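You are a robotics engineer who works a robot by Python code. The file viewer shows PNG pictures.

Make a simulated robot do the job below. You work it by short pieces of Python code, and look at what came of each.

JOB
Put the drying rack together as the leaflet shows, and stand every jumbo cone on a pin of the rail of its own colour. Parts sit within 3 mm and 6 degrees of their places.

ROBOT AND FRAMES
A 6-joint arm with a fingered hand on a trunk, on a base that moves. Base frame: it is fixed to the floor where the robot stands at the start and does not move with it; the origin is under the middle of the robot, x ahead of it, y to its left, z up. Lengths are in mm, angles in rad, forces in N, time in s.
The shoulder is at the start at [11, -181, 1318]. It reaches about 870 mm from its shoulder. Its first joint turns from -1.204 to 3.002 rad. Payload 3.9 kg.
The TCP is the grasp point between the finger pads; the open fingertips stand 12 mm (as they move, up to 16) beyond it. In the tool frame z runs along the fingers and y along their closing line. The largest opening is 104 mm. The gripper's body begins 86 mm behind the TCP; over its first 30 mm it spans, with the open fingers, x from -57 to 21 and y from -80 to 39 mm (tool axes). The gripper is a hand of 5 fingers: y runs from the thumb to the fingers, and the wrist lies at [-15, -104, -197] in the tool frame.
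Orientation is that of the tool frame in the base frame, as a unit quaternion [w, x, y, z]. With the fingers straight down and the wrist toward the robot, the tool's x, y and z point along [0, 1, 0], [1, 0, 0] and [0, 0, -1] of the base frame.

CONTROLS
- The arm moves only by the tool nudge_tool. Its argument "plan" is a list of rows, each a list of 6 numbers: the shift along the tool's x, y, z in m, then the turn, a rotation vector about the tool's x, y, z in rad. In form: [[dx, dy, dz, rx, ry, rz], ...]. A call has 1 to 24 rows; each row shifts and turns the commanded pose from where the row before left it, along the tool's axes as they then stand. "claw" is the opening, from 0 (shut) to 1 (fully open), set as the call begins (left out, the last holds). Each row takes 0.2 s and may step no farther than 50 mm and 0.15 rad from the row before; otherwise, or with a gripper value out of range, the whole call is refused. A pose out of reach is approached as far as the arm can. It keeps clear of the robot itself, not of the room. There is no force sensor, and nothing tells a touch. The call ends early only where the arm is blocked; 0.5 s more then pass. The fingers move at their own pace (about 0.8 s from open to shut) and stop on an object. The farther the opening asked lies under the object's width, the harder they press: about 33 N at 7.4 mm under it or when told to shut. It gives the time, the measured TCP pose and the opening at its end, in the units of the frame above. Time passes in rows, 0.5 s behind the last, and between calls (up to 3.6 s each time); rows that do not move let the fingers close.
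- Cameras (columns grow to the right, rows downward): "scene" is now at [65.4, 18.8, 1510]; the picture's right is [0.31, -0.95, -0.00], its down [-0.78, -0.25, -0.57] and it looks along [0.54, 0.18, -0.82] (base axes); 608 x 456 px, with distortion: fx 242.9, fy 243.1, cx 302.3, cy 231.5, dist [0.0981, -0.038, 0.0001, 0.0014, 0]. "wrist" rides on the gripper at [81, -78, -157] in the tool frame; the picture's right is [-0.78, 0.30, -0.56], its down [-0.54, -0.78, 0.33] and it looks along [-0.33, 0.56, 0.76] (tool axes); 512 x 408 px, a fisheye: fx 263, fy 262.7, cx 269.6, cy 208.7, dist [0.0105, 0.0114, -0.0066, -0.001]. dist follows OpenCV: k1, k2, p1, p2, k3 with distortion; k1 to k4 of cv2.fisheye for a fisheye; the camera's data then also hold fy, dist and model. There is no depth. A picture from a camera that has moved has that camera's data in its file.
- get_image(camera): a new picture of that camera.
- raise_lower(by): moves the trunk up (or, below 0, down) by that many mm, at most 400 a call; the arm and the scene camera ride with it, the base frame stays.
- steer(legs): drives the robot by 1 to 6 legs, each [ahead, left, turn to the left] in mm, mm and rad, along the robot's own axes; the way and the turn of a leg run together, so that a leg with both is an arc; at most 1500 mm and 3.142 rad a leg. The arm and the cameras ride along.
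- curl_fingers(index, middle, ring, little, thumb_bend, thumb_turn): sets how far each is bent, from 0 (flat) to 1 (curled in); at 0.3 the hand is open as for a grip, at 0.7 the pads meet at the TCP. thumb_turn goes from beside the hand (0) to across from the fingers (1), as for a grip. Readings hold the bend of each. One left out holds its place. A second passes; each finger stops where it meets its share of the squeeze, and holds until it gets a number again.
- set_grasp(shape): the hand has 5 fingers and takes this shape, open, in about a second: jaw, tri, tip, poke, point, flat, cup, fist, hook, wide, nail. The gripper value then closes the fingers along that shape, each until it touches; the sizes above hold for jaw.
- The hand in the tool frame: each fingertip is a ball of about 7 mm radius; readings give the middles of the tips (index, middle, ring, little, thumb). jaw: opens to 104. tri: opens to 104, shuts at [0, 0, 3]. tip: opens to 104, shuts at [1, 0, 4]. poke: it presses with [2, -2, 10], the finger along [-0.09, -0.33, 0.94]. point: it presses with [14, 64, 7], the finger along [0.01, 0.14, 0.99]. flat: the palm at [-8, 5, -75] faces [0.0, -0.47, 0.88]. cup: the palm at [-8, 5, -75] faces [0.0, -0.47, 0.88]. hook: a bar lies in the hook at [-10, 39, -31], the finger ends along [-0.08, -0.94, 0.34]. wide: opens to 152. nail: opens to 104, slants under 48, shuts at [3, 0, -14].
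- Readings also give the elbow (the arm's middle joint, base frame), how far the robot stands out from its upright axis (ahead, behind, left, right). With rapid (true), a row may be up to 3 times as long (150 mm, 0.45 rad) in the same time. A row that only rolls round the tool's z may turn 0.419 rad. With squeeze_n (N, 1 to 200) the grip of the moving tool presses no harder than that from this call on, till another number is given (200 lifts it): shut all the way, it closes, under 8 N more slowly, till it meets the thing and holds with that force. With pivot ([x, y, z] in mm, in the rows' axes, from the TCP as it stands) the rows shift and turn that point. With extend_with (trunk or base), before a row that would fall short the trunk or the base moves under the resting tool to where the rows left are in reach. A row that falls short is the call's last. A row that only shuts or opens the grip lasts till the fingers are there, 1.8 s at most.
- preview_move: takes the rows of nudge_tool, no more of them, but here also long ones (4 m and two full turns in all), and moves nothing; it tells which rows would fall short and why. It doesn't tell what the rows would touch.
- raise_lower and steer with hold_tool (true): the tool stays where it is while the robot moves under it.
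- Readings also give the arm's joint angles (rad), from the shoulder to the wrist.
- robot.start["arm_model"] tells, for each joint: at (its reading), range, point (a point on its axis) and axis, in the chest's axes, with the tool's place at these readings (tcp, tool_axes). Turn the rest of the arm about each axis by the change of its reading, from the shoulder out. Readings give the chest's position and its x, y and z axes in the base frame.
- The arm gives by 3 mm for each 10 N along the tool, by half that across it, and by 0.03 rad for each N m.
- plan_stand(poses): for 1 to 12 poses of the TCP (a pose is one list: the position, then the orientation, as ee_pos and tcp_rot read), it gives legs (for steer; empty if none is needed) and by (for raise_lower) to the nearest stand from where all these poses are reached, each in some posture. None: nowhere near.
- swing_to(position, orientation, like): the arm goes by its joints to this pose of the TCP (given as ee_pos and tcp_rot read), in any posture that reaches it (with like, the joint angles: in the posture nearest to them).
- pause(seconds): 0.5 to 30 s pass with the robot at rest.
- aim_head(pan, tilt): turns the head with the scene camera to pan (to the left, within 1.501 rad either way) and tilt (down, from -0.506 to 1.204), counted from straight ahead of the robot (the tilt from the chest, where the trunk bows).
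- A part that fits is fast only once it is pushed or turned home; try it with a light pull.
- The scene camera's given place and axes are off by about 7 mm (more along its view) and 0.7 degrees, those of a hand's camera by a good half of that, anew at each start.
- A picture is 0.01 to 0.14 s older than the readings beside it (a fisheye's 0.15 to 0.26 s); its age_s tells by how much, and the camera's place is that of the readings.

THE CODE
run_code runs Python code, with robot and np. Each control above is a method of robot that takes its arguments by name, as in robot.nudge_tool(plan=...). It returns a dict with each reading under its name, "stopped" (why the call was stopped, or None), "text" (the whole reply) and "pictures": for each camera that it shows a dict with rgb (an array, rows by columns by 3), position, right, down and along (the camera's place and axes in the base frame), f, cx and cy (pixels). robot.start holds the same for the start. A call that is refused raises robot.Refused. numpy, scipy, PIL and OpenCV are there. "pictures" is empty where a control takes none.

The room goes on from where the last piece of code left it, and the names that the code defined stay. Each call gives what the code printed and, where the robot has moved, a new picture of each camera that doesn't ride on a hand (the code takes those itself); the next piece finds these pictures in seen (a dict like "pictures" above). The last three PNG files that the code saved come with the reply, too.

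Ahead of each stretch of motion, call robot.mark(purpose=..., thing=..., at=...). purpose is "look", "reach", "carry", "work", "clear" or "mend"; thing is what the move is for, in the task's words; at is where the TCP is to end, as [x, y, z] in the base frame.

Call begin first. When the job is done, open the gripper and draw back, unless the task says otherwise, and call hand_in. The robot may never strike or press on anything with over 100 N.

Request:
begin()

```text
The code runs in /workdir/runs/start0.
time: 0.0
ee_pos: [385.1, -228.3, 1064.9]
tcp_rot: [-0.002, 0.707, 0.707, 0.0]
grip_width: 103.7
shape: jaw
bend: [0.3, 0.3, 0.3, 0.3, 0.3, 0.97]
fingertips: [[5.7, 58.3, 3.2], [-10.9, 59.5, 4.1], [-27.3, 59.1, 0.8], [-42.0, 56.7, -19.1], [0.9, -59.3, 1.9]]
joint angles: [-0.625, 2.204, 0.0, 2.513, 0.337, -0.792, 1.983]
elbow: [152.6, -450.2, 1458.3]
trunk travel left (down, up): [-420.0, 37.0]
robot x, y, heading: [-0.9, 1.9, 0.003]
stands out: [461.0, 284.0, 284.0, 533.0]
chest position: [-28.0, -4.0, 1317.9]
chest axes: [[1.0, 0.0, -0.0049], [0.0, 1.0, 0.0032], [0.0049, -0.0032, 1.0]]
head pan, tilt: [0.314, 0.965]
at 0 s; pictures: scene
```

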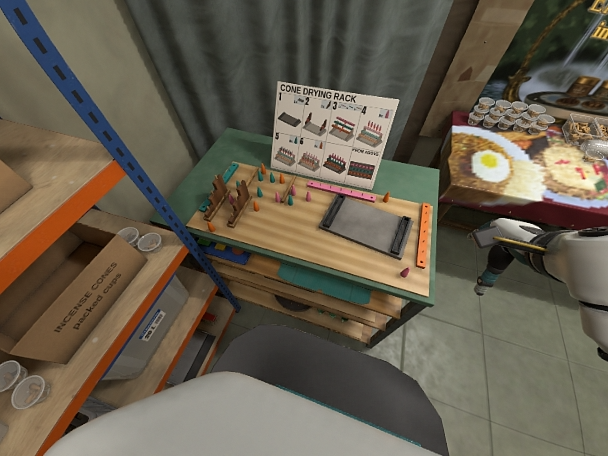

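```python
from PIL import Image
import json
s=robot.start
print(s.keys())
for k,v in s.items():
    if k not in('pictures','text'): print(k,v)
p=s['pictures']['scene']
print({k:v for k,v in p.items() if k!='rgb'})
im=Image.fromarray(p['rgb'])
im.crop((170,60,470,330)).resize((1500,1350),Image.LANCZOS).save('a.png')
r=robot.get_image(camera='wrist')
w=r['pictures']['wrist']
print({k:v for k,v in w.items() if k!='rgb'})
Image.fromarray(w['rgb']).resize((1024,816),Image.LANCZOS).save('b.png')
```

```text
dict_keys(['stopped', 'text', 'time', 'ee_pos', 'tcp_rot', 'grip_width', 'shape', 'bend', 'fingertips', 'joint angles', 'elbow', 'trunk travel left (down, up)', 'robot x, y, heading', 'stands out', 'chest position', 'chest axes', 'head pan, tilt', 'pictures', 'arm_model'])
stopped None
time 0.0
ee_pos [385.1, -228.3, 1064.9]
tcp_rot [-0.002, 0.707, 0.707, 0.0]
grip_width 103.7
shape jaw
bend [0.3, 0.3, 0.3, 0.3, 0.3, 0.97]
fingertips [[5.7, 58.3, 3.2], [-10.9, 59.5, 4.1], [-27.3, 59.1, 0.8], [-42.0, 56.7, -19.1], [0.9, -59.3, 1.9]]
joint angles [-0.625, 2.204, 0.0, 2.513, 0.337, -0.792, 1.983]
elbow [152.6, -450.2, 1458.3]
trunk travel left (down, up) [-420.0, 37.0]
robot x, y, heading [-0.9, 1.9, 0.003]
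stands out [461.0, 284.0, 284.0, 533.0]
chest position [-28.0, -4.0, 1317.9]
chest axes [[1.0, 0.0, -0.0049], [0.0, 1.0, 0.0032], [0.0049, -0.0032, 1.0]]
head pan, tilt [0.314, 0.965]
arm_model {'at': [-0.62518, 2.20365, 0.0, 2.51275, 0.33702, -0.79325, 1.98217], 'range': [[-1.15192, 2.96706], [-0.40143, 2.56563], [0.0, 0.0], [0.03491, 2.51327], [-2.86234, 2.86234], [-2.00713, 2.00713], [-3.00197, 3.00197]], 'point': [[39.5, -107.4, 1.4], [39.5, -177.1, 1.6], [73.8, -257.0, 49.5], [178.2, -443.5, 143.8], [223.0, -394.7, 66.9], [308.7, -235.9, -50.2], [342.0, -236.1, -94.0]], 'axis': [[0.0, -1.0, 0.0032], [-0.8111, 0.0019, 0.5849], [0.0, 0.0, 0.0], [0.4717, 0.5935, 0.6521], [0.1974, 0.6498, -0.7341], [0.7293, 0.4031, 0.5528], [0.6053, -0.0035, -0.796]], 'slides': [False, False, False, False, False, False, False], 'tcp': [414.0, -221.8, -247.1], 'tool_axes': [[-0.0007, 1.0, -0.0049], [1.0, 0.0008, 0.0044], [0.0044, -0.0049, -1.0]]}
{'position': array([  65.4,   18.8, 1510. ]), 'right': array([ 0.3088, -0.9511, -0.0045]), 'down': array([-0.7845, -0.252 , -0.5667]), 'along': array([ 0.5378,  0.1786, -0.8239]), 'f': 242.9, 'cx': 302.3, 'cy': 231.5, 'fy': 243.1, 'dist': array([ 0.0981, -0.038 ,  0.0001,  0.0014,  0.    ]), 'model': 'radial', 'age_s': 0.036}
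{'position': array([ 307.6, -145.9, 1223.4]), 'right': array([ 0.2981, -0.7763,  0.5555]), 'down': array([-0.7763, -0.5357, -0.3321]), 'along': array([ 0.5554, -0.3323, -0.7623]), 'f': 263.0, 'cx': 269.6, 'cy': 208.7, 'fy': 262.7, 'dist': array([ 0.0105,  0.0114, -0.0066, -0.001 ]), 'model': 'fisheye', 'age_s': 0.222}
at 0 s; pictures: a.png, b.png
```

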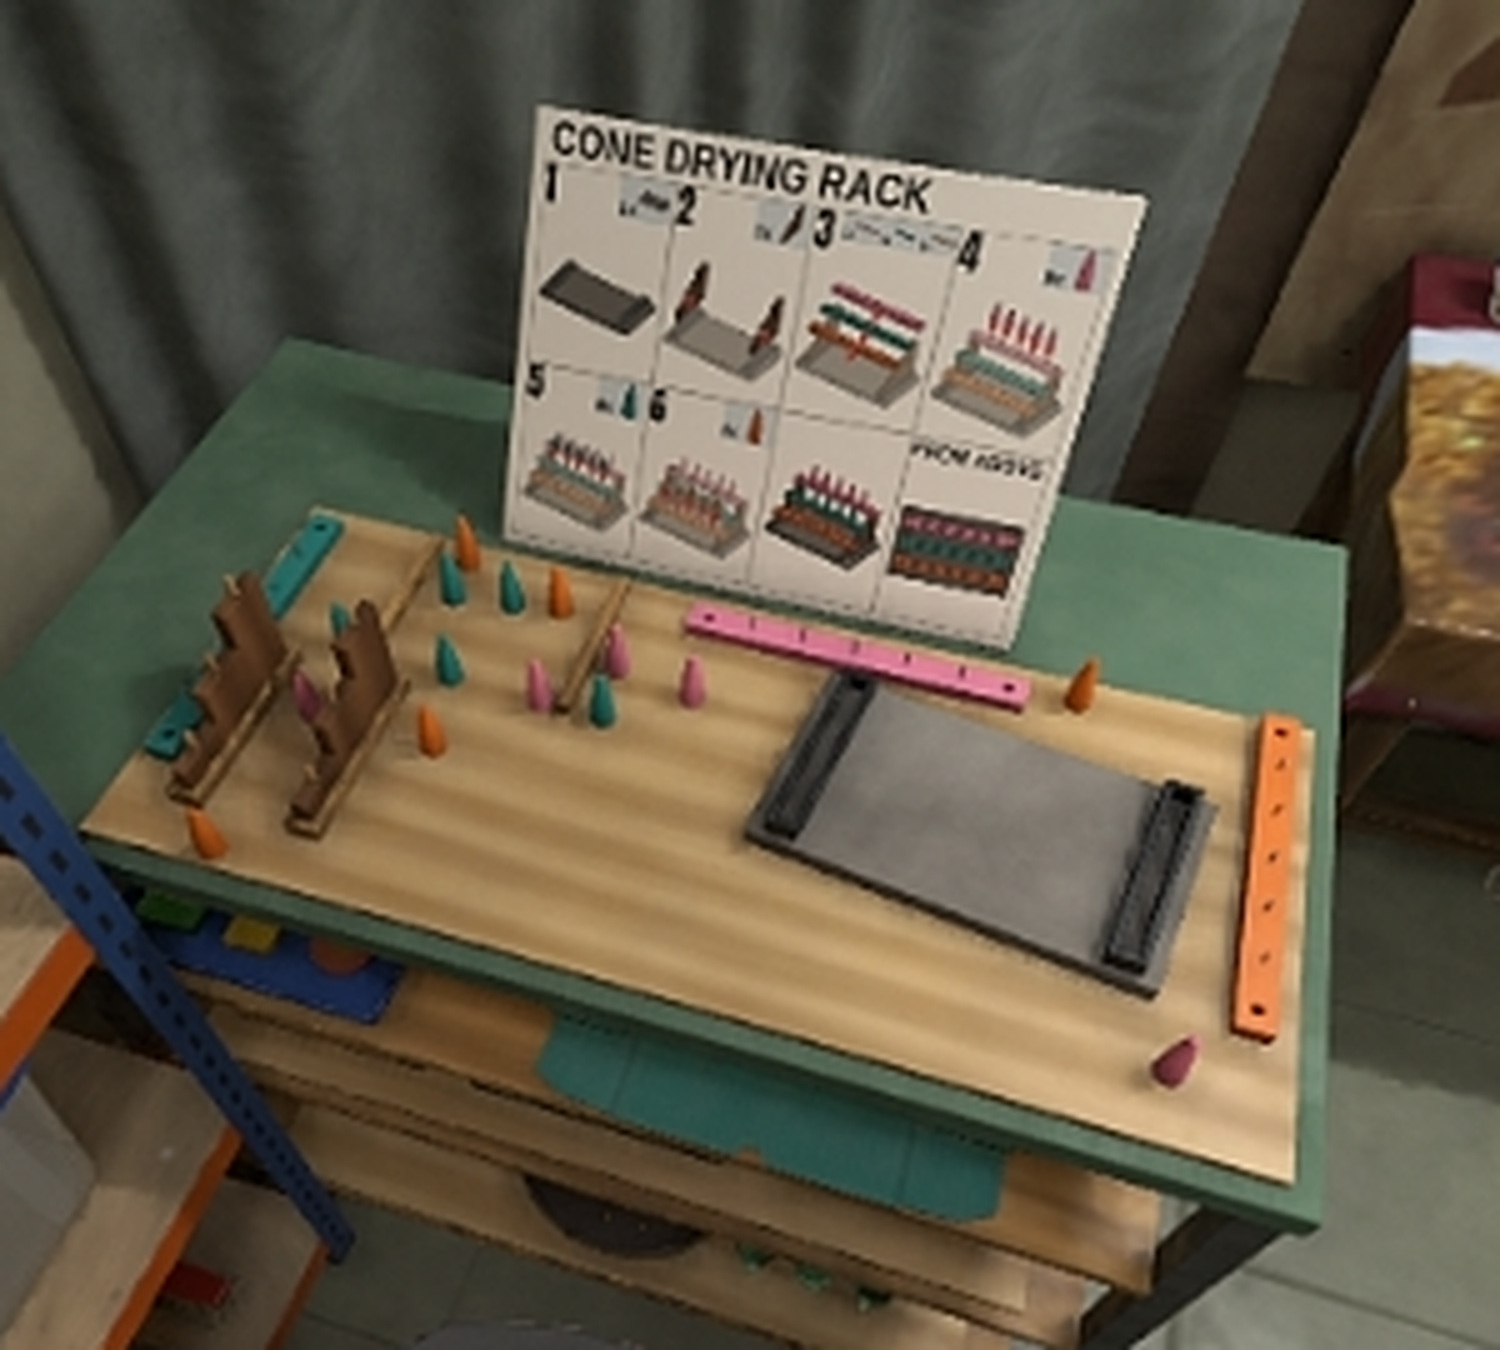

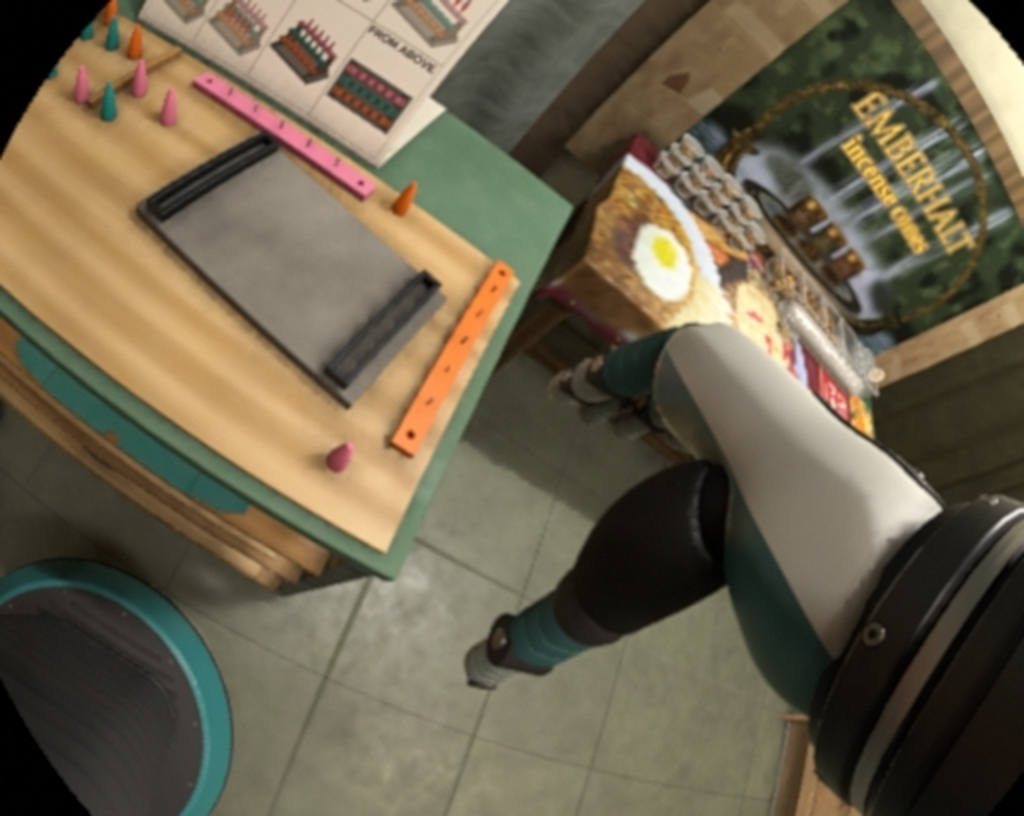

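```python
import cv2, pickle
from scipy.spatial.transform import Rotation as Rot
from scipy.optimize import least_squares
from PIL import ImageDraw
np.set_printoptions(precision=3,suppress=True,linewidth=150)
def camR(c): 
    M=np.array([c['right'],c['down'],c['along']]).T
    u,_,vt=np.linalg.svd(M); return u@vt
def Kof(c): return np.array([[c['f'],0,c['cx']],[0,c['fy'],c['cy']],[0,0,1.]])
def rays(c,px):
    px=np.array(px,float).reshape(-1,1,2)
    if c['model']=='fisheye': n=cv2.fisheye.undistortPoints(px,Kof(c),np.array(c['dist'],float))
    else: n=cv2.undistortPointsIter(px,Kof(c),np.array(c['dist'],float),None,None,(3,100,1e-9))
    n=n.reshape(-1,2); d=np.c_[n,np.ones(len(n))]; d/=np.linalg.norm(d,axis=1)[:,None]
    return d@camR(c).T
def proj(c,P):
    P=np.array(P,float).reshape(-1,3); q=(P-c['position'])@camR(c)
    if c['model']=='fisheye':
        r=np.hypot(q[:,0],q[:,1])+1e-12; th=np.arctan2(r,q[:,2]); k=c['dist']
        td=th*(1+k[0]*th**2+k[1]*th**4+k[2]*th**6+k[3]*th**8)
        return np.c_[c['f']*td*q[:,0]/r+c['cx'],c['fy']*td*q[:,1]/r+c['cy']]
    x=q[:,0]/q[:,2];y=q[:,1]/q[:,2];k1,k2,p1,p2,k3=c['dist'];r2=x*x+y*y
    s=1+k1*r2+k2*r2**2+k3*r2**3
    return np.c_[c['f']*(x*s+2*p1*x*y+p2*(r2+2*x*x))+c['cx'],c['fy']*(y*s+p1*(r2+2*y*y)+2*p2*x*y)+c['cy']]
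def onz(c,px,z):
    d=rays(c,px); t=(z-c['position'][2])/d[:,2]; return c['position']+d*t[:,None]
def tri(obs):
    A=np.zeros((3,3));b=np.zeros(3)
    for c,px in obs:
        d=rays(c,px)[0];M=np.eye(3)-np.outer(d,d);A+=M;b+=M@c['position']
    P=np.linalg.solve(A,b)
    return P,[np.round(proj(c,P)[0]-np.array(px),1) for c,px in obs]
def crop(c,box,scale,name,pts=None,grid=0,lines=None):
    x0,y0,x1,y1=[int(v) for v in box]
    im=Image.fromarray(c['rgb']).crop((x0,y0,x1,y1)).resize((int((x1-x0)*scale),int((y1-y0)*scale)),Image.BICUBIC)
    d=ImageDraw.Draw(im)
    T=lambda p:((p[0]+.5-x0)*scale,(p[1]+.5-y0)*scale)
    if grid:
        for x in range((x0//grid+1)*grid,x1,grid):
            X=T((x,0))[0]; d.line([(X,0),(X,8)],fill=(255,255,0)); d.text((X+2,8),str(x),fill=(255,255,0))
        for y in range((y0//grid+1)*grid,y1,grid):
            Y=T((0,y))[1]; d.line([(0,Y),(8,Y)],fill=(255,255,0)); d.text((10,Y-5),str(y),fill=(255,255,0))
    if pts is not None:
        for p in pts:
            X,Y=T(p); d.ellipse([X-2,Y-2,X+2,Y+2],outline=(0,255,255))
    if lines is not None:
        for L in lines: d.line([T(p) for p in L],fill=(0,255,0),width=1)
    im.save(name); return im
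S0=p;W0=w
def s0(u,v): return (170+u/5-.5,60+v/5-.5)
def w0(u,v): return (u/2-.5,v/2-.5)
pairs={'board_fr':((1294,1182),(387,551)),'orange_hole_near':((1257,1009),(411,435)),'orange_hole_far':((1281,733),(502,272)),'pink_hole_r':((1009,688),(360,184)),'pink_hole_l':((709,618),(208,84)),'base_fr':((1153,996),(349,406)),'base_fl':((745,835),(138,212)),'table_fr':((1321,1225),(394,577)),'table_br':((1346,548),(573,206))}
for k,(a,b) in pairs.items(): print(k,*tri([(S0,s0(*a)),(W0,w0(*b))]))
```

```text
board_fr [ 406.173 -235.374  835.339] [array([0.2, 0.2]), array([-0.2, -0.4])]
orange_hole_near [ 492.312 -205.444  859.629] [array([0.7, 1.1]), array([-0.4, -2.3])]
orange_hole_far [ 745.499 -216.912  822.282] [array([-1.2,  1.8]), array([ 2.5, -2. ])]
pink_hole_r [733.304 -29.628 819.389] [array([-0.8,  2.3]), array([ 2.6, -3.1])]
pink_hole_l [743.081 207.24  811.246] [array([-0.7,  2.5]), array([ 2.7, -3.5])]
base_fr [ 494.727 -153.389  839.496] [array([0.5, 1.2]), array([-0. , -2.5])]
base_fl [550.148 119.958 812.31 ] [array([-0.1,  2. ]), array([ 1.4, -3.7])]
table_fr [ 393.046 -253.636  821.392] [array([-0.2, -0.1]), array([0.2, 0.3])]
table_br [1040.331 -275.456  759.876] [array([-2. ,  1.3]), array([ 2.6, -0.5])]
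at 0 s; pictures: none, as the robot has not moved
```

```python
def ortho(c,z,xr,yr,res,name=None,grid=50):
    xs=np.arange(xr[1],xr[0],-res);ys=np.arange(yr[1],yr[0],-res)
    X,Y=np.meshgrid(xs,ys,indexing='ij')
    uv=proj(c,np.c_[X.ravel(),Y.ravel(),np.full(X.size,z)]).astype(np.float32)
    o=cv2.remap(c['rgb'],uv[:,0].reshape(X.shape),uv[:,1].reshape(X.shape),cv2.INTER_CUBIC)
    im=Image.fromarray(o);d=ImageDraw.Draw(im)
    if grid:
        for x in range(int(np.ceil(xr[0]/grid))*grid,int(xr[1]),grid):
            v=(xr[1]-x)/res;d.line([(0,v),(10,v)],fill=(255,255,0));d.text((12,v-5),str(x),fill=(255,255,0))
        for y in range(int(np.ceil(yr[0]/grid))*grid,int(yr[1]),grid):
            u=(yr[1]-y)/res;d.line([(u,0),(u,10)],fill=(255,255,0));d.text((u+2,10),str(y),fill=(255,255,0))
    if name: im.save(name)
    return im
ortho(S0,825,(250,950),(-350,800),0.8,'a.png')
print('post foot',onz(S0,[(238,310)],0))
print('table leg foot',onz(S0,[(372,347)],0))
for z in (0,400,600,800,1000,1200): print(z,onz(S0,[(125,175),(186,252),(215,293),(150,190),(100,135)],z).round())
crop(S0,(265,75,405,195),10,'b.png')
Image.fromarray(S0['rgb']).resize((1520,1140),Image.LANCZOS).save('c.png')
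```

```text
post foot [[377.946 540.726   0.   ]]
table leg foot [[ 427.676 -263.948    0.   ]]
0 [[1145. 1983.    0.]
 [ 635. 1070.    0.]
 [ 431.  728.    0.]
 [1061. 1678.    0.]
 [1533. 2581.    0.]]
400 [[ 859. 1463.  400.]
 [ 484.  792.  400.]
 [ 334.  540.  400.]
 [ 798. 1238.  400.]
 [1144. 1902.  400.]]
600 [[ 716. 1203.  600.]
 [ 409.  652.  600.]
 [ 286.  446.  600.]
 [ 666. 1019.  600.]
 [ 950. 1563.  600.]]
800 [[ 573.  943.  800.]
 [ 333.  513.  800.]
 [ 237.  352.  800.]
 [ 534.  799.  800.]
 [ 755. 1223.  800.]]
1000 [[ 430.  682. 1000.]
 [ 258.  374. 1000.]
 [ 189.  258. 1000.]
 [ 402.  579. 1000.]
 [ 561.  884. 1000.]]
1200 [[ 287.  422. 1200.]
 [ 182.  235. 1200.]
 [ 140.  164. 1200.]
 [ 270.  359. 1200.]
 [ 367.  545. 1200.]]
at 0 s; pictures: a.png, b.png, c.png
```

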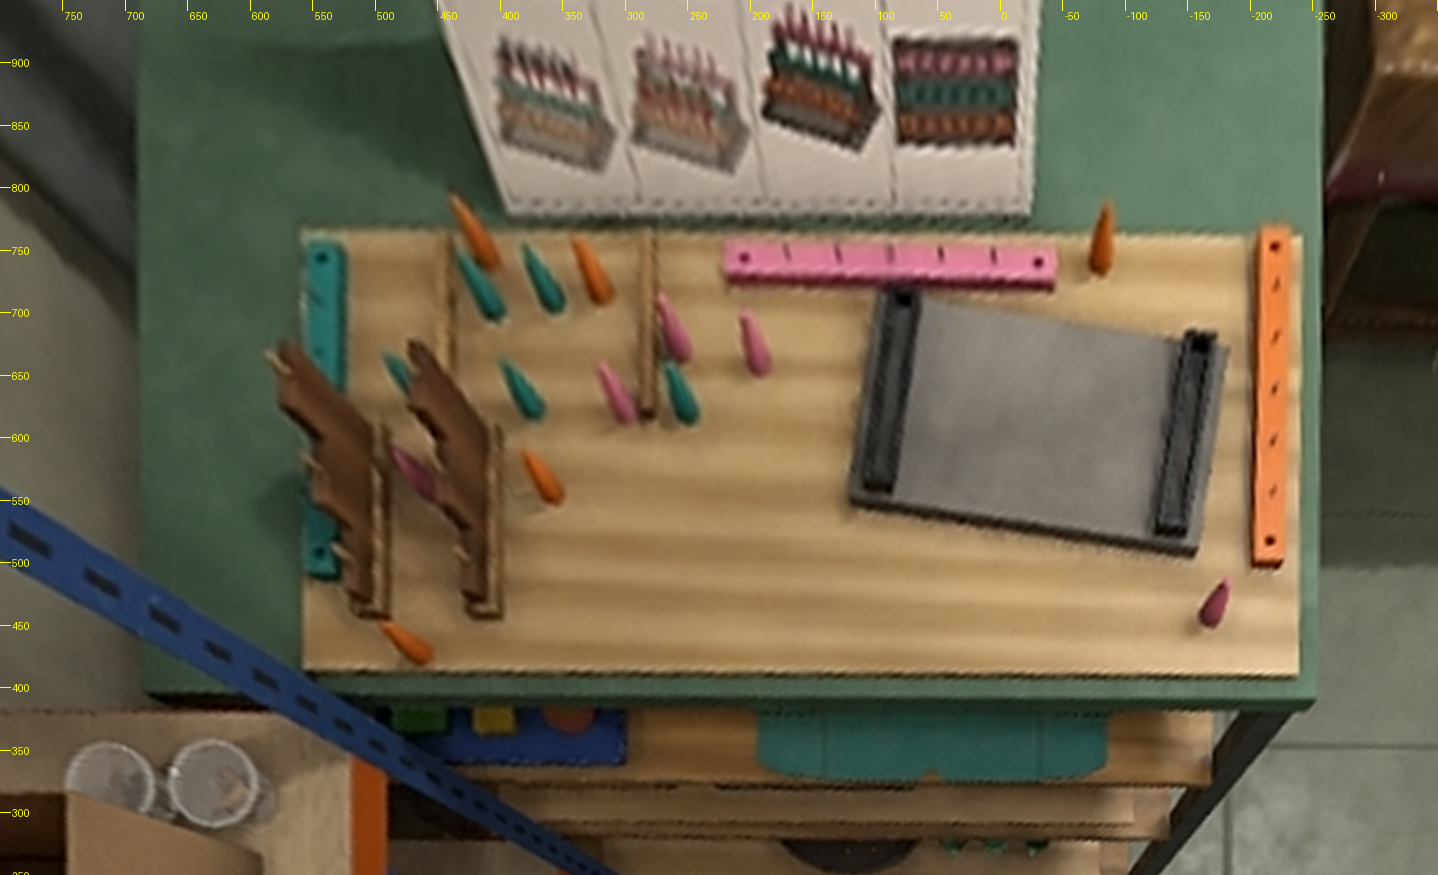

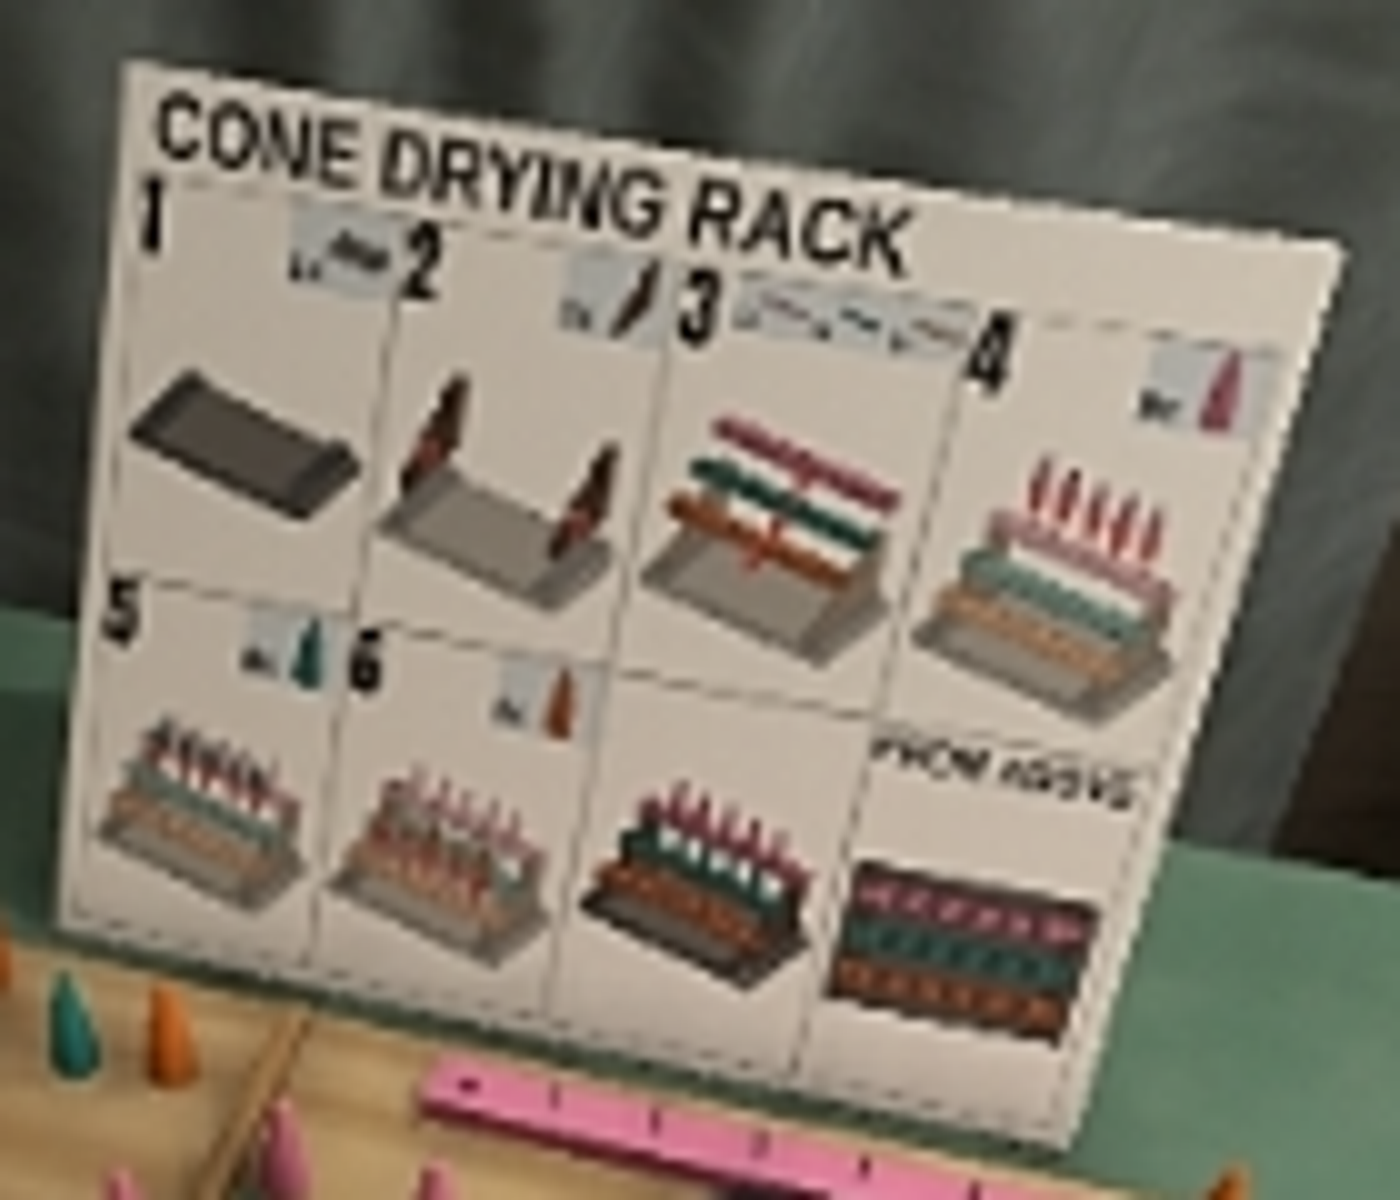

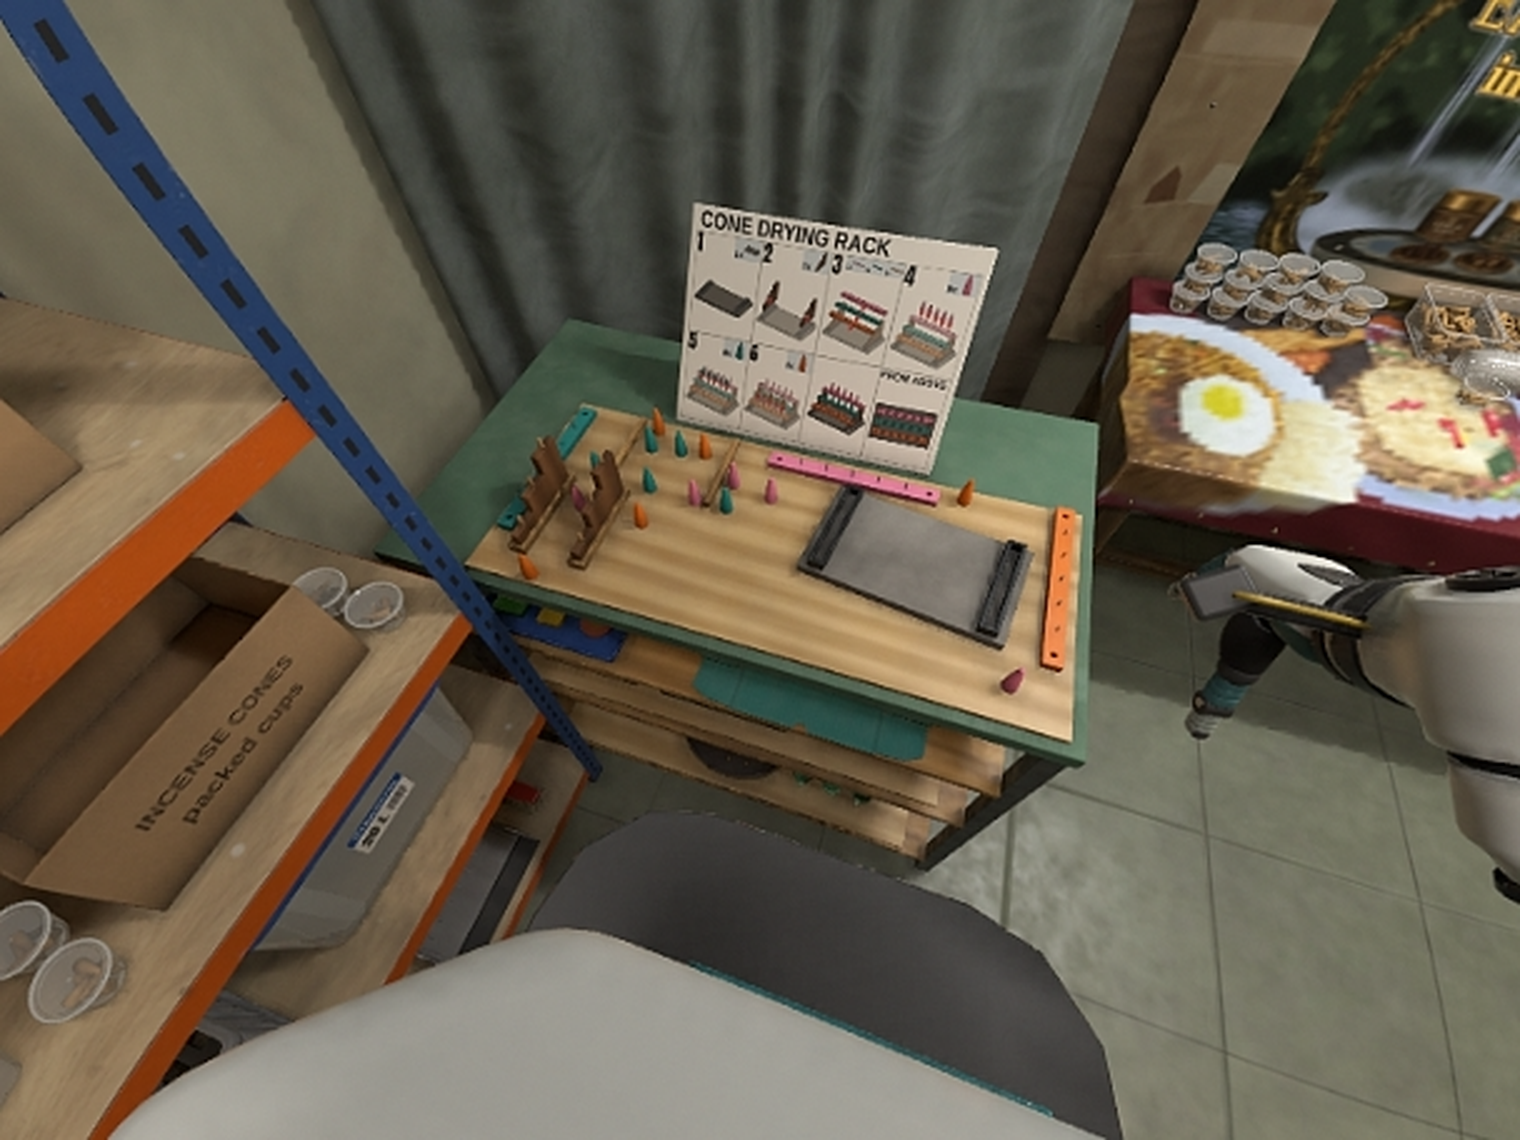

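```python
AM=robot.start['arm_model']
q0=np.array(AM['at']);PT=np.array(AM['point']);AX=np.array(AM['axis']);RNG=np.array(AM['range'])
T0=np.array(AM['tcp']);R0=np.array(AM['tool_axes']).T
J=[0,1,3,4,5,6]
def fk(q,pts=False):
    R=np.eye(3);t=np.zeros(3);P=[]
    for j in range(7):
        P.append(R@PT[j]+t)
        if j==2: continue
        Rj=Rot.from_rotvec(AX[j]/np.linalg.norm(AX[j])*(q[j]-q0[j])).as_matrix()
        t=R@(PT[j]-Rj@PT[j])+t;R=R@Rj
    if pts: return np.array(P)
    return R@T0+t,R@R0
def fkJ(q):
    R=np.eye(3);t=np.zeros(3);P=[];A=[]
    for j in J:
        a=AX[j]/np.linalg.norm(AX[j]);P.append(R@PT[j]+t);A.append(R@a)
        Rj=cv2.Rodrigues(a*(q[j]-q0[j]))[0]
        t=R@(PT[j]-Rj@PT[j])+t;R=R@Rj
    p=R@T0+t;P=np.array(P);A=np.array(A)
    return p,R@R0,np.r_[np.cross(A,p-P).T,200*A.T]
def ik(p,R,qi,it=60):
    q=np.array(qi,float)
    for i in range(it):
        pp,RR,Jm=fkJ(q)
        e=np.r_[p-pp,200*cv2.Rodrigues(R@RR.T)[0].ravel()]
        if np.linalg.norm(e)<0.05:break
        dq=np.linalg.solve(Jm.T@Jm+100*np.eye(6),Jm.T@e);m=np.abs(dq).max()
        if m>0.3:dq*=0.3/m
        q[J]=np.clip(q[J]+dq,RNG[J,0],RNG[J,1])
    return q,np.linalg.norm(e)
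RD=np.array([[0,1,0],[1,0,0],[0,0,-1.]]).T
def ori(yaw,ty=0,tx=0):
    # yaw about base z (deg); then ty about tool y, tx about tool x
    return Rot.from_euler('z',yaw,degrees=True).as_matrix()@RD@Rot.from_euler('y',ty,degrees=True).as_matrix()@Rot.from_euler('x',tx,degrees=True).as_matrix()
def quat(R): 
    x,y,z,w_=Rot.from_matrix(R).as_quat();return [w_,x,y,z]
def Rq(q): return Rot.from_quat([q[1],q[2],q[3],q[0]]).as_matrix()
def standik(st,p,R,qi=None):
    x,y,h,cz=st;Rc=Rot.from_euler('z',h).as_matrix();pc=np.array([x,y,cz])+Rc@np.array([-27,-6,0])
    return ik(Rc.T@(np.array(p)-pc),Rc.T@R,[-0.3,1.2,0,1.5,0.3,-0.5,1.2] if qi is None else qi)
poses={'sA':([545,410,880],90),'sB':([545,500,880],90),'sBup':([545,500,980],90),'slotL':([645,85,890],82),'slotR':([610,-145,890],82),
'pink':([738,88,835],0),'teal':([630,540,835],90),'orange':([630,-215,835],90),'orange-':([630,-215,835],-90),'rTop':([665,-35,940],-8),'rLow':([570,-22,870],-8),
'c1':([740,405,850],45),'c2':([425,460,850],60),'c3':([455,-170,850],0),'c4':([735,-80,850],0),'pinTL':([680,45,990],30),'pinLR':([560,-105,890],30)}
for st in [(80,200,0,1200),(80,200,0.4,1200),(80,200,0.4,1318),(80,200,0.7,1250),(80,200,0.4,1100)]:
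    print(st)
    for k,(p_,yw) in poses.items():
        q,e=standik(st,p_,ori(yw));print('  ',k,round(e,1),q[J].round(2))
print(robot.plan_stand(poses=[list(p_)+quat(ori(yw)) for k,(p_,yw) in poses.items() if k in('sB','slotR','pink','teal','orange','rTop','c1','c2','c3','c4')]))
```

```text
(80, 200, 0, 1200)
   sA 445.3 [-1.06  2.57  1.89 -1.   -0.72  3.  ]
   sB 546.7 [-1.09  2.57  1.99 -0.74 -0.83  3.  ]
   sBup 518.4 [-0.8   2.57  2.02 -0.89 -0.81  3.  ]
   slotL 0.0 [ 0.79 -0.02  1.32  0.67 -1.91 -1.12]
   slotR 0.0 [ 0.8   0.48  1.18  1.07 -1.95 -1.33]
   pink 0.0 [ 0.73 -0.24  1.08 -0.25 -1.18  0.12]
   teal 275.6 [ 1.27 -0.4   0.03  0.3  -0.97 -1.  ]
   orange 23.1 [ 1.19  0.45  0.28  0.74 -1.77 -1.99]
   orange- 0.0 [ 0.69  0.16  1.06 -0.52 -1.67  1.4 ]
   rTop 0.0 [ 0.65 -0.03  1.65 -0.11 -1.65  0.11]
   rLow 0.0 [ 0.29 -0.09  1.97 -0.17 -1.62  0.07]
   c1 147.2 [ 1.29 -0.4   0.03 -0.   -0.73 -0.27]
   c2 515.2 [-1.15  2.57  2.46 -0.14 -1.18  3.  ]
   c3 4.2 [-0.56  1.33  2.24  0.49 -0.83  0.96]
   c4 0.0 [ 0.74  0.1   1.16  0.11 -1.26 -0.04]
   pinTL 0.0 [ 0.82 -0.06  1.57  0.26 -1.8  -0.35]
   pinLR 24.2 [-0.86  2.22  1.89  0.33  0.02  1.48]
(80, 200, 0.4, 1200)
   sA 14.6 [ 0.56 -0.4   1.61  0.18 -1.83 -0.92]
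   sB 94.5 [ 0.68 -0.4   1.32  0.08 -1.65 -0.88]
   sBup 343.8 [-0.85  2.57  1.78 -1.29 -0.46  3.  ]
   slotL 0.0 [-0.96  2.28  1.63  0.37  0.53  1.04]
   slotR 0.0 [-0.62  1.63  1.19 -0.52  1.09  1.28]
   pink 0.0 [ 0.44  0.24  1.54  0.01 -1.38  0.37]
   teal 5.6 [ 1.26 -0.37  0.15  0.42 -1.01 -0.98]
   orange 115.1 [-1.15  1.93  0.82  0.28  1.3   0.67]
   orange- 0.0 [ 0.14  0.8   1.56  0.17 -1.91  1.81]
   rTop 0.0 [-0.5   1.83  2.1   0.73 -0.89  1.62]
   rLow 0.0 [-0.58  1.38  2.32  0.36 -1.18  1.55]
   c1 0.0 [ 0.91 -0.22  0.84  0.02 -1.13 -0.25]
   c2 339.2 [-1.12  2.57  2.24 -0.24 -0.91  3.  ]
   c3 179.4 [-1.    0.99  2.42 -0.11 -0.96  1.32]
   c4 0.0 [ 0.23  0.77  1.6   0.51 -1.23  0.44]
   pinTL 0.0 [-0.49  2.12  2.03  1.15 -0.35  0.97]
   pinLR 109.2 [-0.57  1.76  2.06  1.22 -0.6   0.52]
(80, 200, 0.4, 1318)
   sA 0.0 [ 0.44 -0.36  1.4   0.23 -1.53 -1.03]
   sB 47.6 [ 0.61 -0.4   1.05  0.15 -1.33 -0.97]
   sBup 89.2 [ 0.66 -0.4   1.29  0.09 -1.6  -0.89]
   slotL 0.0 [ 0.31  0.53  1.54  1.08 -1.51 -0.98]
   slotR 100.6 [-1.15  1.94  1.19  0.38  0.89  0.66]
   pink 0.0 [ 0.38  0.19  1.24 -0.05 -1.02  0.4 ]
   teal 42.7 [ 0.89 -0.36  0.51  0.29 -0.96 -1.  ]
   orange 295.9 [-1.15  1.97  0.85  0.57  1.25  0.43]
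   orange- 0.0 [ 0.17  0.6   1.23 -0.03 -1.6   1.81]
   rTop 0.0 [ 0.02  0.65  1.87  0.26 -1.34  0.72]
   rLow 0.0 [-0.3   0.53  2.01  0.05 -1.2   0.83]
   c1 7.5 [ 1.12 -0.19  0.04  0.11 -0.54 -0.31]
   c2 295.5 [ 0.02 -0.4   1.75 -0.5  -1.24 -0.85]
   c3 67.5 [-1.15  1.4   1.84 -0.74 -0.57  2.46]
   c4 0.0 [ 0.22  0.59  1.31  0.38 -0.96  0.32]
   pinTL 0.0 [ 0.22  0.64  1.88  0.67 -1.39  0.08]
   pinLR 22.4 [-0.95  1.55  1.6  -0.75  0.05  2.21]
(80, 200, 0.7, 1250)
   sA 0.0 [ 0.35 -0.03  1.83  0.45 -1.72 -0.69]
   sB 0.0 [ 0.52 -0.21  1.54  0.27 -1.6  -0.73]
   sBup 0.0 [ 0.65 -0.24  1.67  0.26 -1.84 -0.64]
   slotL 11.0 [-0.45  1.39  1.45 -1.    0.8   1.87]
   slotR 71.2 [-1.15  1.51  1.01  0.01  1.09  0.93]
   pink 0.0 [-0.03  0.74  1.7   0.26 -1.19  0.87]
   teal 0.0 [ 0.82 -0.1   0.89  0.41 -1.26 -0.85]
   orange 0.0 [-0.46  1.22  0.46 -0.73  1.48  0.84]
   orange- 65.2 [-0.57  1.22  1.68  0.82 -1.64  2.48]
   rTop 94.6 [-0.23  1.04  2.06  0.41 -1.69  1.24]
   rLow 93.1 [-1.    1.33  2.31  0.08 -1.2   1.97]
   c1 0.0 [ 0.64  0.1   1.17  0.17 -1.18 -0.13]
   c2 161.4 [ 0.06 -0.4   1.96 -0.43 -1.38 -0.59]
   c3 471.8 [-1.15  1.48  2.5  -1.21 -1.93  2.77]
   c4 84.2 [-0.69  1.4   1.69  0.75 -0.57  1.2 ]
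   pinTL 121.6 [-0.18  1.4   2.12  1.1  -1.1   0.66]
   pinLR 167.9 [-1.03  1.44  1.23 -0.77  0.31  2.42]
(80, 200, 0.4, 1100)
   sA 256.3 [-0.79  2.57  1.81 -1.48 -0.47  3.  ]
   sB 343.8 [-0.85  2.57  1.78 -1.29 -0.46  3.  ]
   sBup 347.4 [-0.61  2.57  1.81 -1.44 -0.45  3.  ]
   slotL 57.0 [-0.43  2.25  2.14  1.97 -0.16 -0.41]
   slotR 16.5 [-0.17  1.57  1.18 -0.86  1.38  1.59]
   pink 0.0 [ 0.59  0.27  1.66  0.04 -1.64  0.34]
   teal 0.0 [ 1.17 -0.4   0.64  0.32 -1.39 -0.82]
   orange 0.0 [-0.93  1.83  0.84 -0.14  1.4   0.93]
   orange- 0.0 [-0.53  1.88  1.85  1.24 -1.45  2.46]
   rTop 0.0 [-0.15  1.8   2.15  1.03 -1.1   1.36]
   rLow 33.2 [-0.18  1.34  2.47  0.71 -1.55  1.38]
   c1 0.0 [ 1.01 -0.24  0.99  0.01 -1.38 -0.22]
   c2 283.2 [-0.77  2.57  2.26 -0.46 -0.75  3.  ]
   c3 151.2 [-0.6   1.06  2.51  0.18 -1.95  1.19]
   c4 0.0 [ 0.34  0.9   1.73  0.63 -1.44  0.49]
   pinTL 0.0 [-0.26  2.31  2.    1.8  -0.43  0.53]
   pinLR 104.4 [ 0.04  1.49  2.12  1.34 -1.3   0.41]
{'stopped': None, 'text': 'legs: None\nby: None', 'legs': None, 'by': None, 'pictures': {}}
at 0 s; pictures: scene
```

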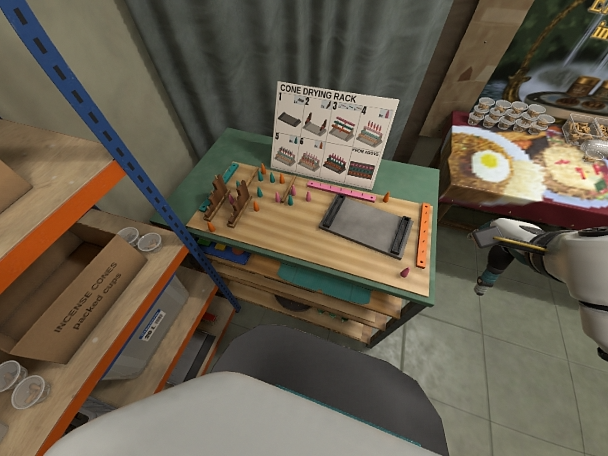

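```python
AXn=AX/np.maximum(np.linalg.norm(AX,axis=1),1e-9)[:,None]
def skew(a): return np.array([[0,-a[2],a[1]],[a[2],0,-a[0]],[-a[1],a[0],0]])
SK=[skew(a) for a in AXn]
def bfk(Q):
    n=len(Q);R=np.tile(np.eye(3),(n,1,1));t=np.zeros((n,3));P=[];A=[]
    for i,j in enumerate(J):
        P.append(R@PT[j]+t);A.append(R@AXn[j])
        th=(Q[:,i]-q0[j])[:,None,None]
        Rj=np.eye(3)+np.sin(th)*SK[j]+(1-np.cos(th))*(SK[j]@SK[j])
        t=np.einsum('nij,nj->ni',R,PT[j]-Rj@PT[j])+t;R=R@Rj
    p=R@T0+t;P=np.stack(P,1);A=np.stack(A,1)
    return p,R@R0,np.concatenate([np.cross(A,p[:,None]-P),200*A],2).transpose(0,2,1),P
def bik(p,R,Q,it=40):
    Q=Q.copy()
    for i in range(it):
        pp,RR,Jm,_=bfk(Q)
        e=np.c_[p-pp,200*Rot.from_matrix(R@RR.transpose(0,2,1)).as_rotvec()]
        JT=Jm.transpose(0,2,1)
        dq=np.linalg.solve(JT@Jm+(400 if i<it-10 else 30)*np.eye(6),(JT@e[:,:,None]))[:,:,0]
        m=np.abs(dq).max(1);dq*=np.minimum(1,0.3/(m+1e-9))[:,None]
        Q=np.clip(Q+dq,RNG[J,0],RNG[J,1])
    return Q,np.linalg.norm(e,axis=1)
def tochest(st,P,R):
    x,y,h,cz=st;Rc=Rot.from_euler('z',h).as_matrix();pc=np.array([x,y,cz])+Rc@np.array([-27,-6,0])
    return (np.array(P,float)-pc)@Rc,Rc.T@R
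QN=np.array([0.4,0.3,1.5,0.2,-1.3,0.0])
def margin(Q): return np.minimum(Q-RNG[J,0]-np.array([0,0,0.3,0,0,0]),RNG[J,1]-Q).min(1)
def rmap(st,z,yaw,ty=0,tx=0):
    xs=np.arange(800,399,-50);ys=np.arange(600,-301,-50)
    X,Y=np.meshgrid(xs,ys,indexing='ij');P=np.c_[X.ravel(),Y.ravel(),np.full(X.size,z)]
    p_,R_=tochest(st,P,np.tile(ori(yaw,ty,tx),(len(P),1,1)))
    Q,e=bik(p_,R_,np.tile(QN,(len(P),1)))
    m=margin(Q);print(st,'z',z,'yaw',yaw,ty,tx);print('    '+''.join('%4d'%(y/10) for y in ys))
    for i,x in enumerate(xs):
        print('%4d'%x+''.join(('   .' if e[i*len(ys)+k]>1 else '%4d'%int(10*m[i*len(ys)+k])) for k in range(len(ys))))
for st in [(80,200,0.4,1280),(80,200,0.6,1280)]:
    for yaw in (0,45,90): rmap(st,870,yaw)
```

```text
(80, 200, 0.4, 1280) z 870 yaw 0 0 0
      60  55  50  45  40  35  30  25  20  15  10   5   0  -5 -10 -15 -20 -25 -30
 800   .   .   .   .   .   .   1   3   4   5   6   7   8   7   7   6   4   .   .
 750   .   .   .   .   0   1   2   2   3   4   5   7   8   8   9   9   8   7   4
 700   .   .   .   .   0   0   1   2   3   4   5   7   7   8   8   9  10  10   8
 650   .   .   .   .   .   .   0   1   2   3   5   6   6   6   6   7   .   .   .
 600   .   .   .   .   .   .   .   0   1   3   5   4   4   4   4   .   .   .   .
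 550   .   .   .   .   .   .   .   .   0   2   4   3   3   3   .   .   .   .   .
 500   .   .   .   .   .   .   .   .   .   0   2   2   2   .   .   .   .   .   .
 450   .   .   .   .   .   .   .   .   .   .   1   1   1   .   .   .   .   .   .
 400   .   .   .   .   .   .   .   .   .   .   .   0   0   .   .   .   .   .   .
(80, 200, 0.4, 1280) z 870 yaw 45 0 0
      60  55  50  45  40  35  30  25  20  15  10   5   0  -5 -10 -15 -20 -25 -30
 800   .   .   .   .   .   .   1   3   5   5   6   5   5   3   .   .   .   .   .
 750   .   .   .   .   2   2   3   4   5   6   7   7   7   8   7   5   .   .   .
 700   .   .   .   0   1   2   3   4   5   6   6   7   8   8   9   9   7   4   .
 650   .   .   .   0   0   1   2   3   4   6   6   7   7   7   8   9   9   7   4
 600   .   .   .   .   .   0   1   2   4   5   5   5   5   5   .   .   .   .   4
 550   .   .   .   .   .   .   0   1   3   3   3   3   3   .   .   .   .   .   .
 500   .   .   .   .   .   .   .   0   2   2   2   2   .   .   .   .   .   .   .
 450   .   .   .   .   .   .   .   .   0   1   0   1   .   .   .   .   .   .   .
 400   .   .   .   .   .   .   .   .   .   0   .   0   .   .   .   .   .   .   .
(80, 200, 0.4, 1280) z 870 yaw 90 0 0
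      60  55  50  45  40  35  30  25  20  15  10   5   0  -5 -10 -15 -20 -25 -30
 800   .   .   .   .   .   .   .   .   .   .   .   .   .   .   .   .   .   .   .
 750   .   .   .   .   .   .   .   .   1   2   2   1   .   .   .   .   .   .   .
 700   .   .   .   .   .   3   4   4   4   3   3   3   3   3   3   .   .   .   .
 650   .   .   .   1   2   2   3   3   3   3   3   4   4   4   4   3   2   .   .
 600   .   .   0   0   1   2   3   2   3   3   4   5   5   6   6   6   5   3   .
 550   .   .   .   .   0   1   2   2   2   3   4   5   6   7   7   5   5   6   4
 500   .   .   .   .   .   0   1   1   2   3   3   4   4   .   .   .   .   .   2
 450   .   .   .   .   .   .   0   1   2   2   2   2   .   .   .   .   .   .   .
 400   .   .   .   .   .   .   .   0   1   1   0   .   .   .   .   .   .   .   .
(80, 200, 0.6, 1280) z 870 yaw 0 0 0
      60  55  50  45  40  35  30  25  20  15  10   5   0  -5 -10 -15 -20 -25 -30
 800   .   .   .   .  -1   3   4   5   6   7   8   8   9   9   9   8   7   4   .
 750   .   .   .   0   2   3   4   5   6   7   7   8   9   9   8   6   4   .   6
 700   .   .   0   1   1   2   3   4   5   6   6   7   6   5   .   .   .   .   .
 650   .   0   0   0   1   1   2   3   5   5   5   5   5   .   .   .   .   .   .
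 600   .   .   .   .   0   0   1   2   4   4   4   3   .   .   .   .   .   .   .
 550   .   .   .   .   .   .   0   1   2   3   2   2   .   .   .   .   .   .   .
 500   .   .   .   .   .   .   .   .   1   2   1   1   .   .   .   .   .   .   .
 450   .   .   .   .   .   .   .   .   .   1   0   0   .   .   .   .   .   .   .
 400   .   .   .   .   .   .   .   .   .   .   0   .   .   .   .   .   .   .   .
(80, 200, 0.6, 1280) z 870 yaw 45 0 0
      60  55  50  45  40  35  30  25  20  15  10   5   0  -5 -10 -15 -20 -25 -30
 800   .   .   .   .   0   4   6   7   8   8   8   8   8   6   5   .   .   .   .
 750   .   .   .   3   4   4   5   7   7   8   8   9  10  10   9   7   4   .   .
 700   .   .   2   2   3   4   5   6   7   7   7   7   8   4   0   0   3   4   .
 650   .   0   1   1   2   3   4   6   6   5   5   5   .   .   .   .   .   .   1
 600   .   .   0   0   1   2   4   5   4   4   4   .   .   .   .   .   .   .   .
 550   .   .   .   .   0   1   2   4   3   2   2   .   .   .   .   .   .   .   .
 500   .   .   .   .   .   .   1   2   1   1   .   .   .   .   .   .   .   .   .
 450   .   .   .   .   .   .   .   1   0   0   1   .   .   .   .   .   .   .   .
 400   .   .   .   .   .   .   .   .   0   .   .   .   .   .   .   .   .   .   .
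(80, 200, 0.6, 1280) z 870 yaw 90 0 0
      60  55  50  45  40  35  30  25  20  15  10   5   0  -5 -10 -15 -20 -25 -30
 800   .   .   .   .   .   .   .   .   .   .   .   .   .   .   .   .   .   .   .
 750   .   .   .   .   .   2   4   5   4   4   4   4   4   2   .   .   .   .   .
 700   .   .   .   3   4   5   4   4   4   5   5   6   6   6   5   3   .   .   .
 650   .   .   2   3   4   4   4   4   5   6   7   8   9   8   6   6   4   .   .
 600   .   1   2   2   3   3   3   4   5   6   6   6   1   .   .   .   .   4   .
 550   0   0   1   1   2   3   3   4   4   4   4   .   .   .   .   .   .   .   1
 500   .   .   .   0   1   2   3   3   3   2   .   .   .   .   .   .   .   .   .
 450   .   .   .   .   .   1   2   2   1   1   .   .   .   .   .   .   .   .   .
 400   .   .   .   .   .   .   1   1   0   0   .   .   .   .   .   .   .   .   .
at 0 s; pictures: none, as the robot has not moved
```

```python
import itertools,time
def evalst(sts,poses):
    # poses: list of (name,p,[R options]); returns margins[st,pose], best option
    Ps=[];Rs=[];idx=[]
    for k,(n,p_,Ro) in enumerate(poses):
        for o,R_ in enumerate(Ro): Ps.append(p_);Rs.append(R_);idx.append((k,o))
    Ps=np.array(Ps,float);Rs=np.array(Rs);A=[];B=[]
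    for st in sts:
        a,b=tochest(st,Ps,Rs);A.append(a);B.append(b)
    A=np.concatenate(A);B=np.concatenate(B)
    Q,e=bik(A,B,np.tile(QN,(len(A),1)),it=30)
    m=np.where(e>1,-0.3-e/200,margin(Q)).reshape(len(sts),-1)
    ks=np.array([k for k,o in idx])
    M=np.stack([m[:,ks==k].max(1) for k in range(len(poses))],1)
    O=np.stack([m[:,ks==k].argmax(1) for k in range(len(poses))],1)
    return M,O
PS1=[('sA',[545,410,880],[ori(90)]),('sB',[545,500,880],[ori(90)]),('sBup',[545,500,960],[ori(90)]),('slotL',[645,85,890],[ori(82)]),('slotR',[610,-145,890],[ori(82)]),('slotRup',[610,-145,950],[ori(82)]),
('pink',[738,88,835],[ori(0)]),('teal',[630,540,835],[ori(90)]),('orange',[630,-215,835],[ori(90)]),('rTop',[665,-35,950],[ori(-8)]),('rMid',[618,-28,910],[ori(-8)]),('rLow',[570,-22,870],[ori(-8)])]
sts=list(itertools.product([-40,0,40,80],[160,200],[0.3,0.4,0.5,0.6,0.7,0.8],[1150,1200,1250,1300]))
t=time.time();M,O=evalst(sts,PS1);print(time.time()-t)
print([n for n,_,_ in PS1])
for sel,name in ((slice(0,6),'sides'),(slice(6,12),'rails'),(slice(0,12),'all')):
    print(name)
    for i in np.argsort(-M[:,sel].min(1))[:6]: print(sts[i],M[i].round(2))
```

```text
0.7923233509063721
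['sA', 'sB', 'sBup', 'slotL', 'slotR', 'slotRup', 'pink', 'teal', 'orange', 'rTop', 'rMid', 'rLow']
sides
(-40, 200, 0.7, 1250) [ 0.44  0.4   0.4   0.63  0.45  0.45  0.73 -0.57 -1.01 -0.62 -0.8  -0.83]
(-40, 200, 0.6, 1250) [ 0.43  0.29  0.29  0.49  0.39  0.42  0.59 -0.64 -0.97  0.74  0.7   0.59]
(-40, 200, 0.6, 1200) [ 0.34  0.29  0.28  0.42  0.42  0.38  0.73 -0.57 -0.89  0.68 -0.44 -0.61]
(-40, 160, 0.6, 1200) [ 0.36  0.24  0.24  0.4   0.53  0.5   0.69 -0.68 -0.68  0.51  0.62  0.48]
(-40, 160, 0.6, 1150) [ 0.3   0.24  0.24  0.32  0.51  0.41  0.72 -0.63 -0.57  0.4   0.56 -0.44]
(-40, 200, 0.6, 1150) [ 0.23  0.29  0.28  0.34  0.39  0.29  0.72 -0.54 -0.75  0.6  -0.56 -0.74]
rails
(80, 200, 0.4, 1200) [-0.37 -0.77 -0.84  0.35  0.36 -0.41  0.63 -0.32  0.31  0.4   0.3   0.2 ]
(80, 200, 0.4, 1150) [-0.42 -0.83 -0.84  0.28 -0.42 -0.49  0.49  0.01  0.3   0.29 -0.35 -0.35]
(80, 160, 0.5, 1200) [ 0.02 -0.57 -0.64  0.46 -0.58 -0.7   0.6  -0.39  0.68  0.35 -0.37 -0.32]
(80, 200, 0.4, 1250) [ 0.   -0.69 -0.81  0.41  0.81 -0.32  0.62 -0.43  0.32  0.5   0.39  0.32]
(80, 200, 0.5, 1300) [ 0.13  0.01 -0.41  0.64  0.53 -0.45  0.73 -0.43 -0.31  0.5   0.43  0.4 ]
(40, 200, 0.4, 1150) [ 0.06 -0.5  -0.52  0.21  0.48  0.39  0.58 -0.44  0.12  0.25  0.35  0.25]
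all
(80, 200, 0.5, 1300) [ 0.13  0.01 -0.41  0.64  0.53 -0.45  0.73 -0.43 -0.31  0.5   0.43  0.4 ]
(40, 200, 0.5, 1250) [ 0.19  0.07  0.04  0.51  0.75 -0.38  0.76 -0.47 -0.45  0.58  0.45  0.38]
(0, 200, 0.5, 1150) [ 0.18  0.12  0.11  0.28  0.47  0.38  0.64 -0.49 -0.44  0.39 -0.31 -0.5 ]
(40, 200, 0.4, 1200) [ 0.07 -0.46 -0.52  0.29  0.51  0.47  0.65 -0.5  -0.38  0.37  0.45  0.34]
(40, 200, 0.4, 1150) [ 0.06 -0.5  -0.52  0.21  0.48  0.39  0.58 -0.44  0.12  0.25  0.35  0.25]
(40, 160, 0.5, 1200) [ 0.11  0.01 -0.32  0.38 -0.32 -0.43  0.68 -0.52  0.38  0.38  0.38  0.27]
at 0 s; pictures: none, as the robot has not moved
```

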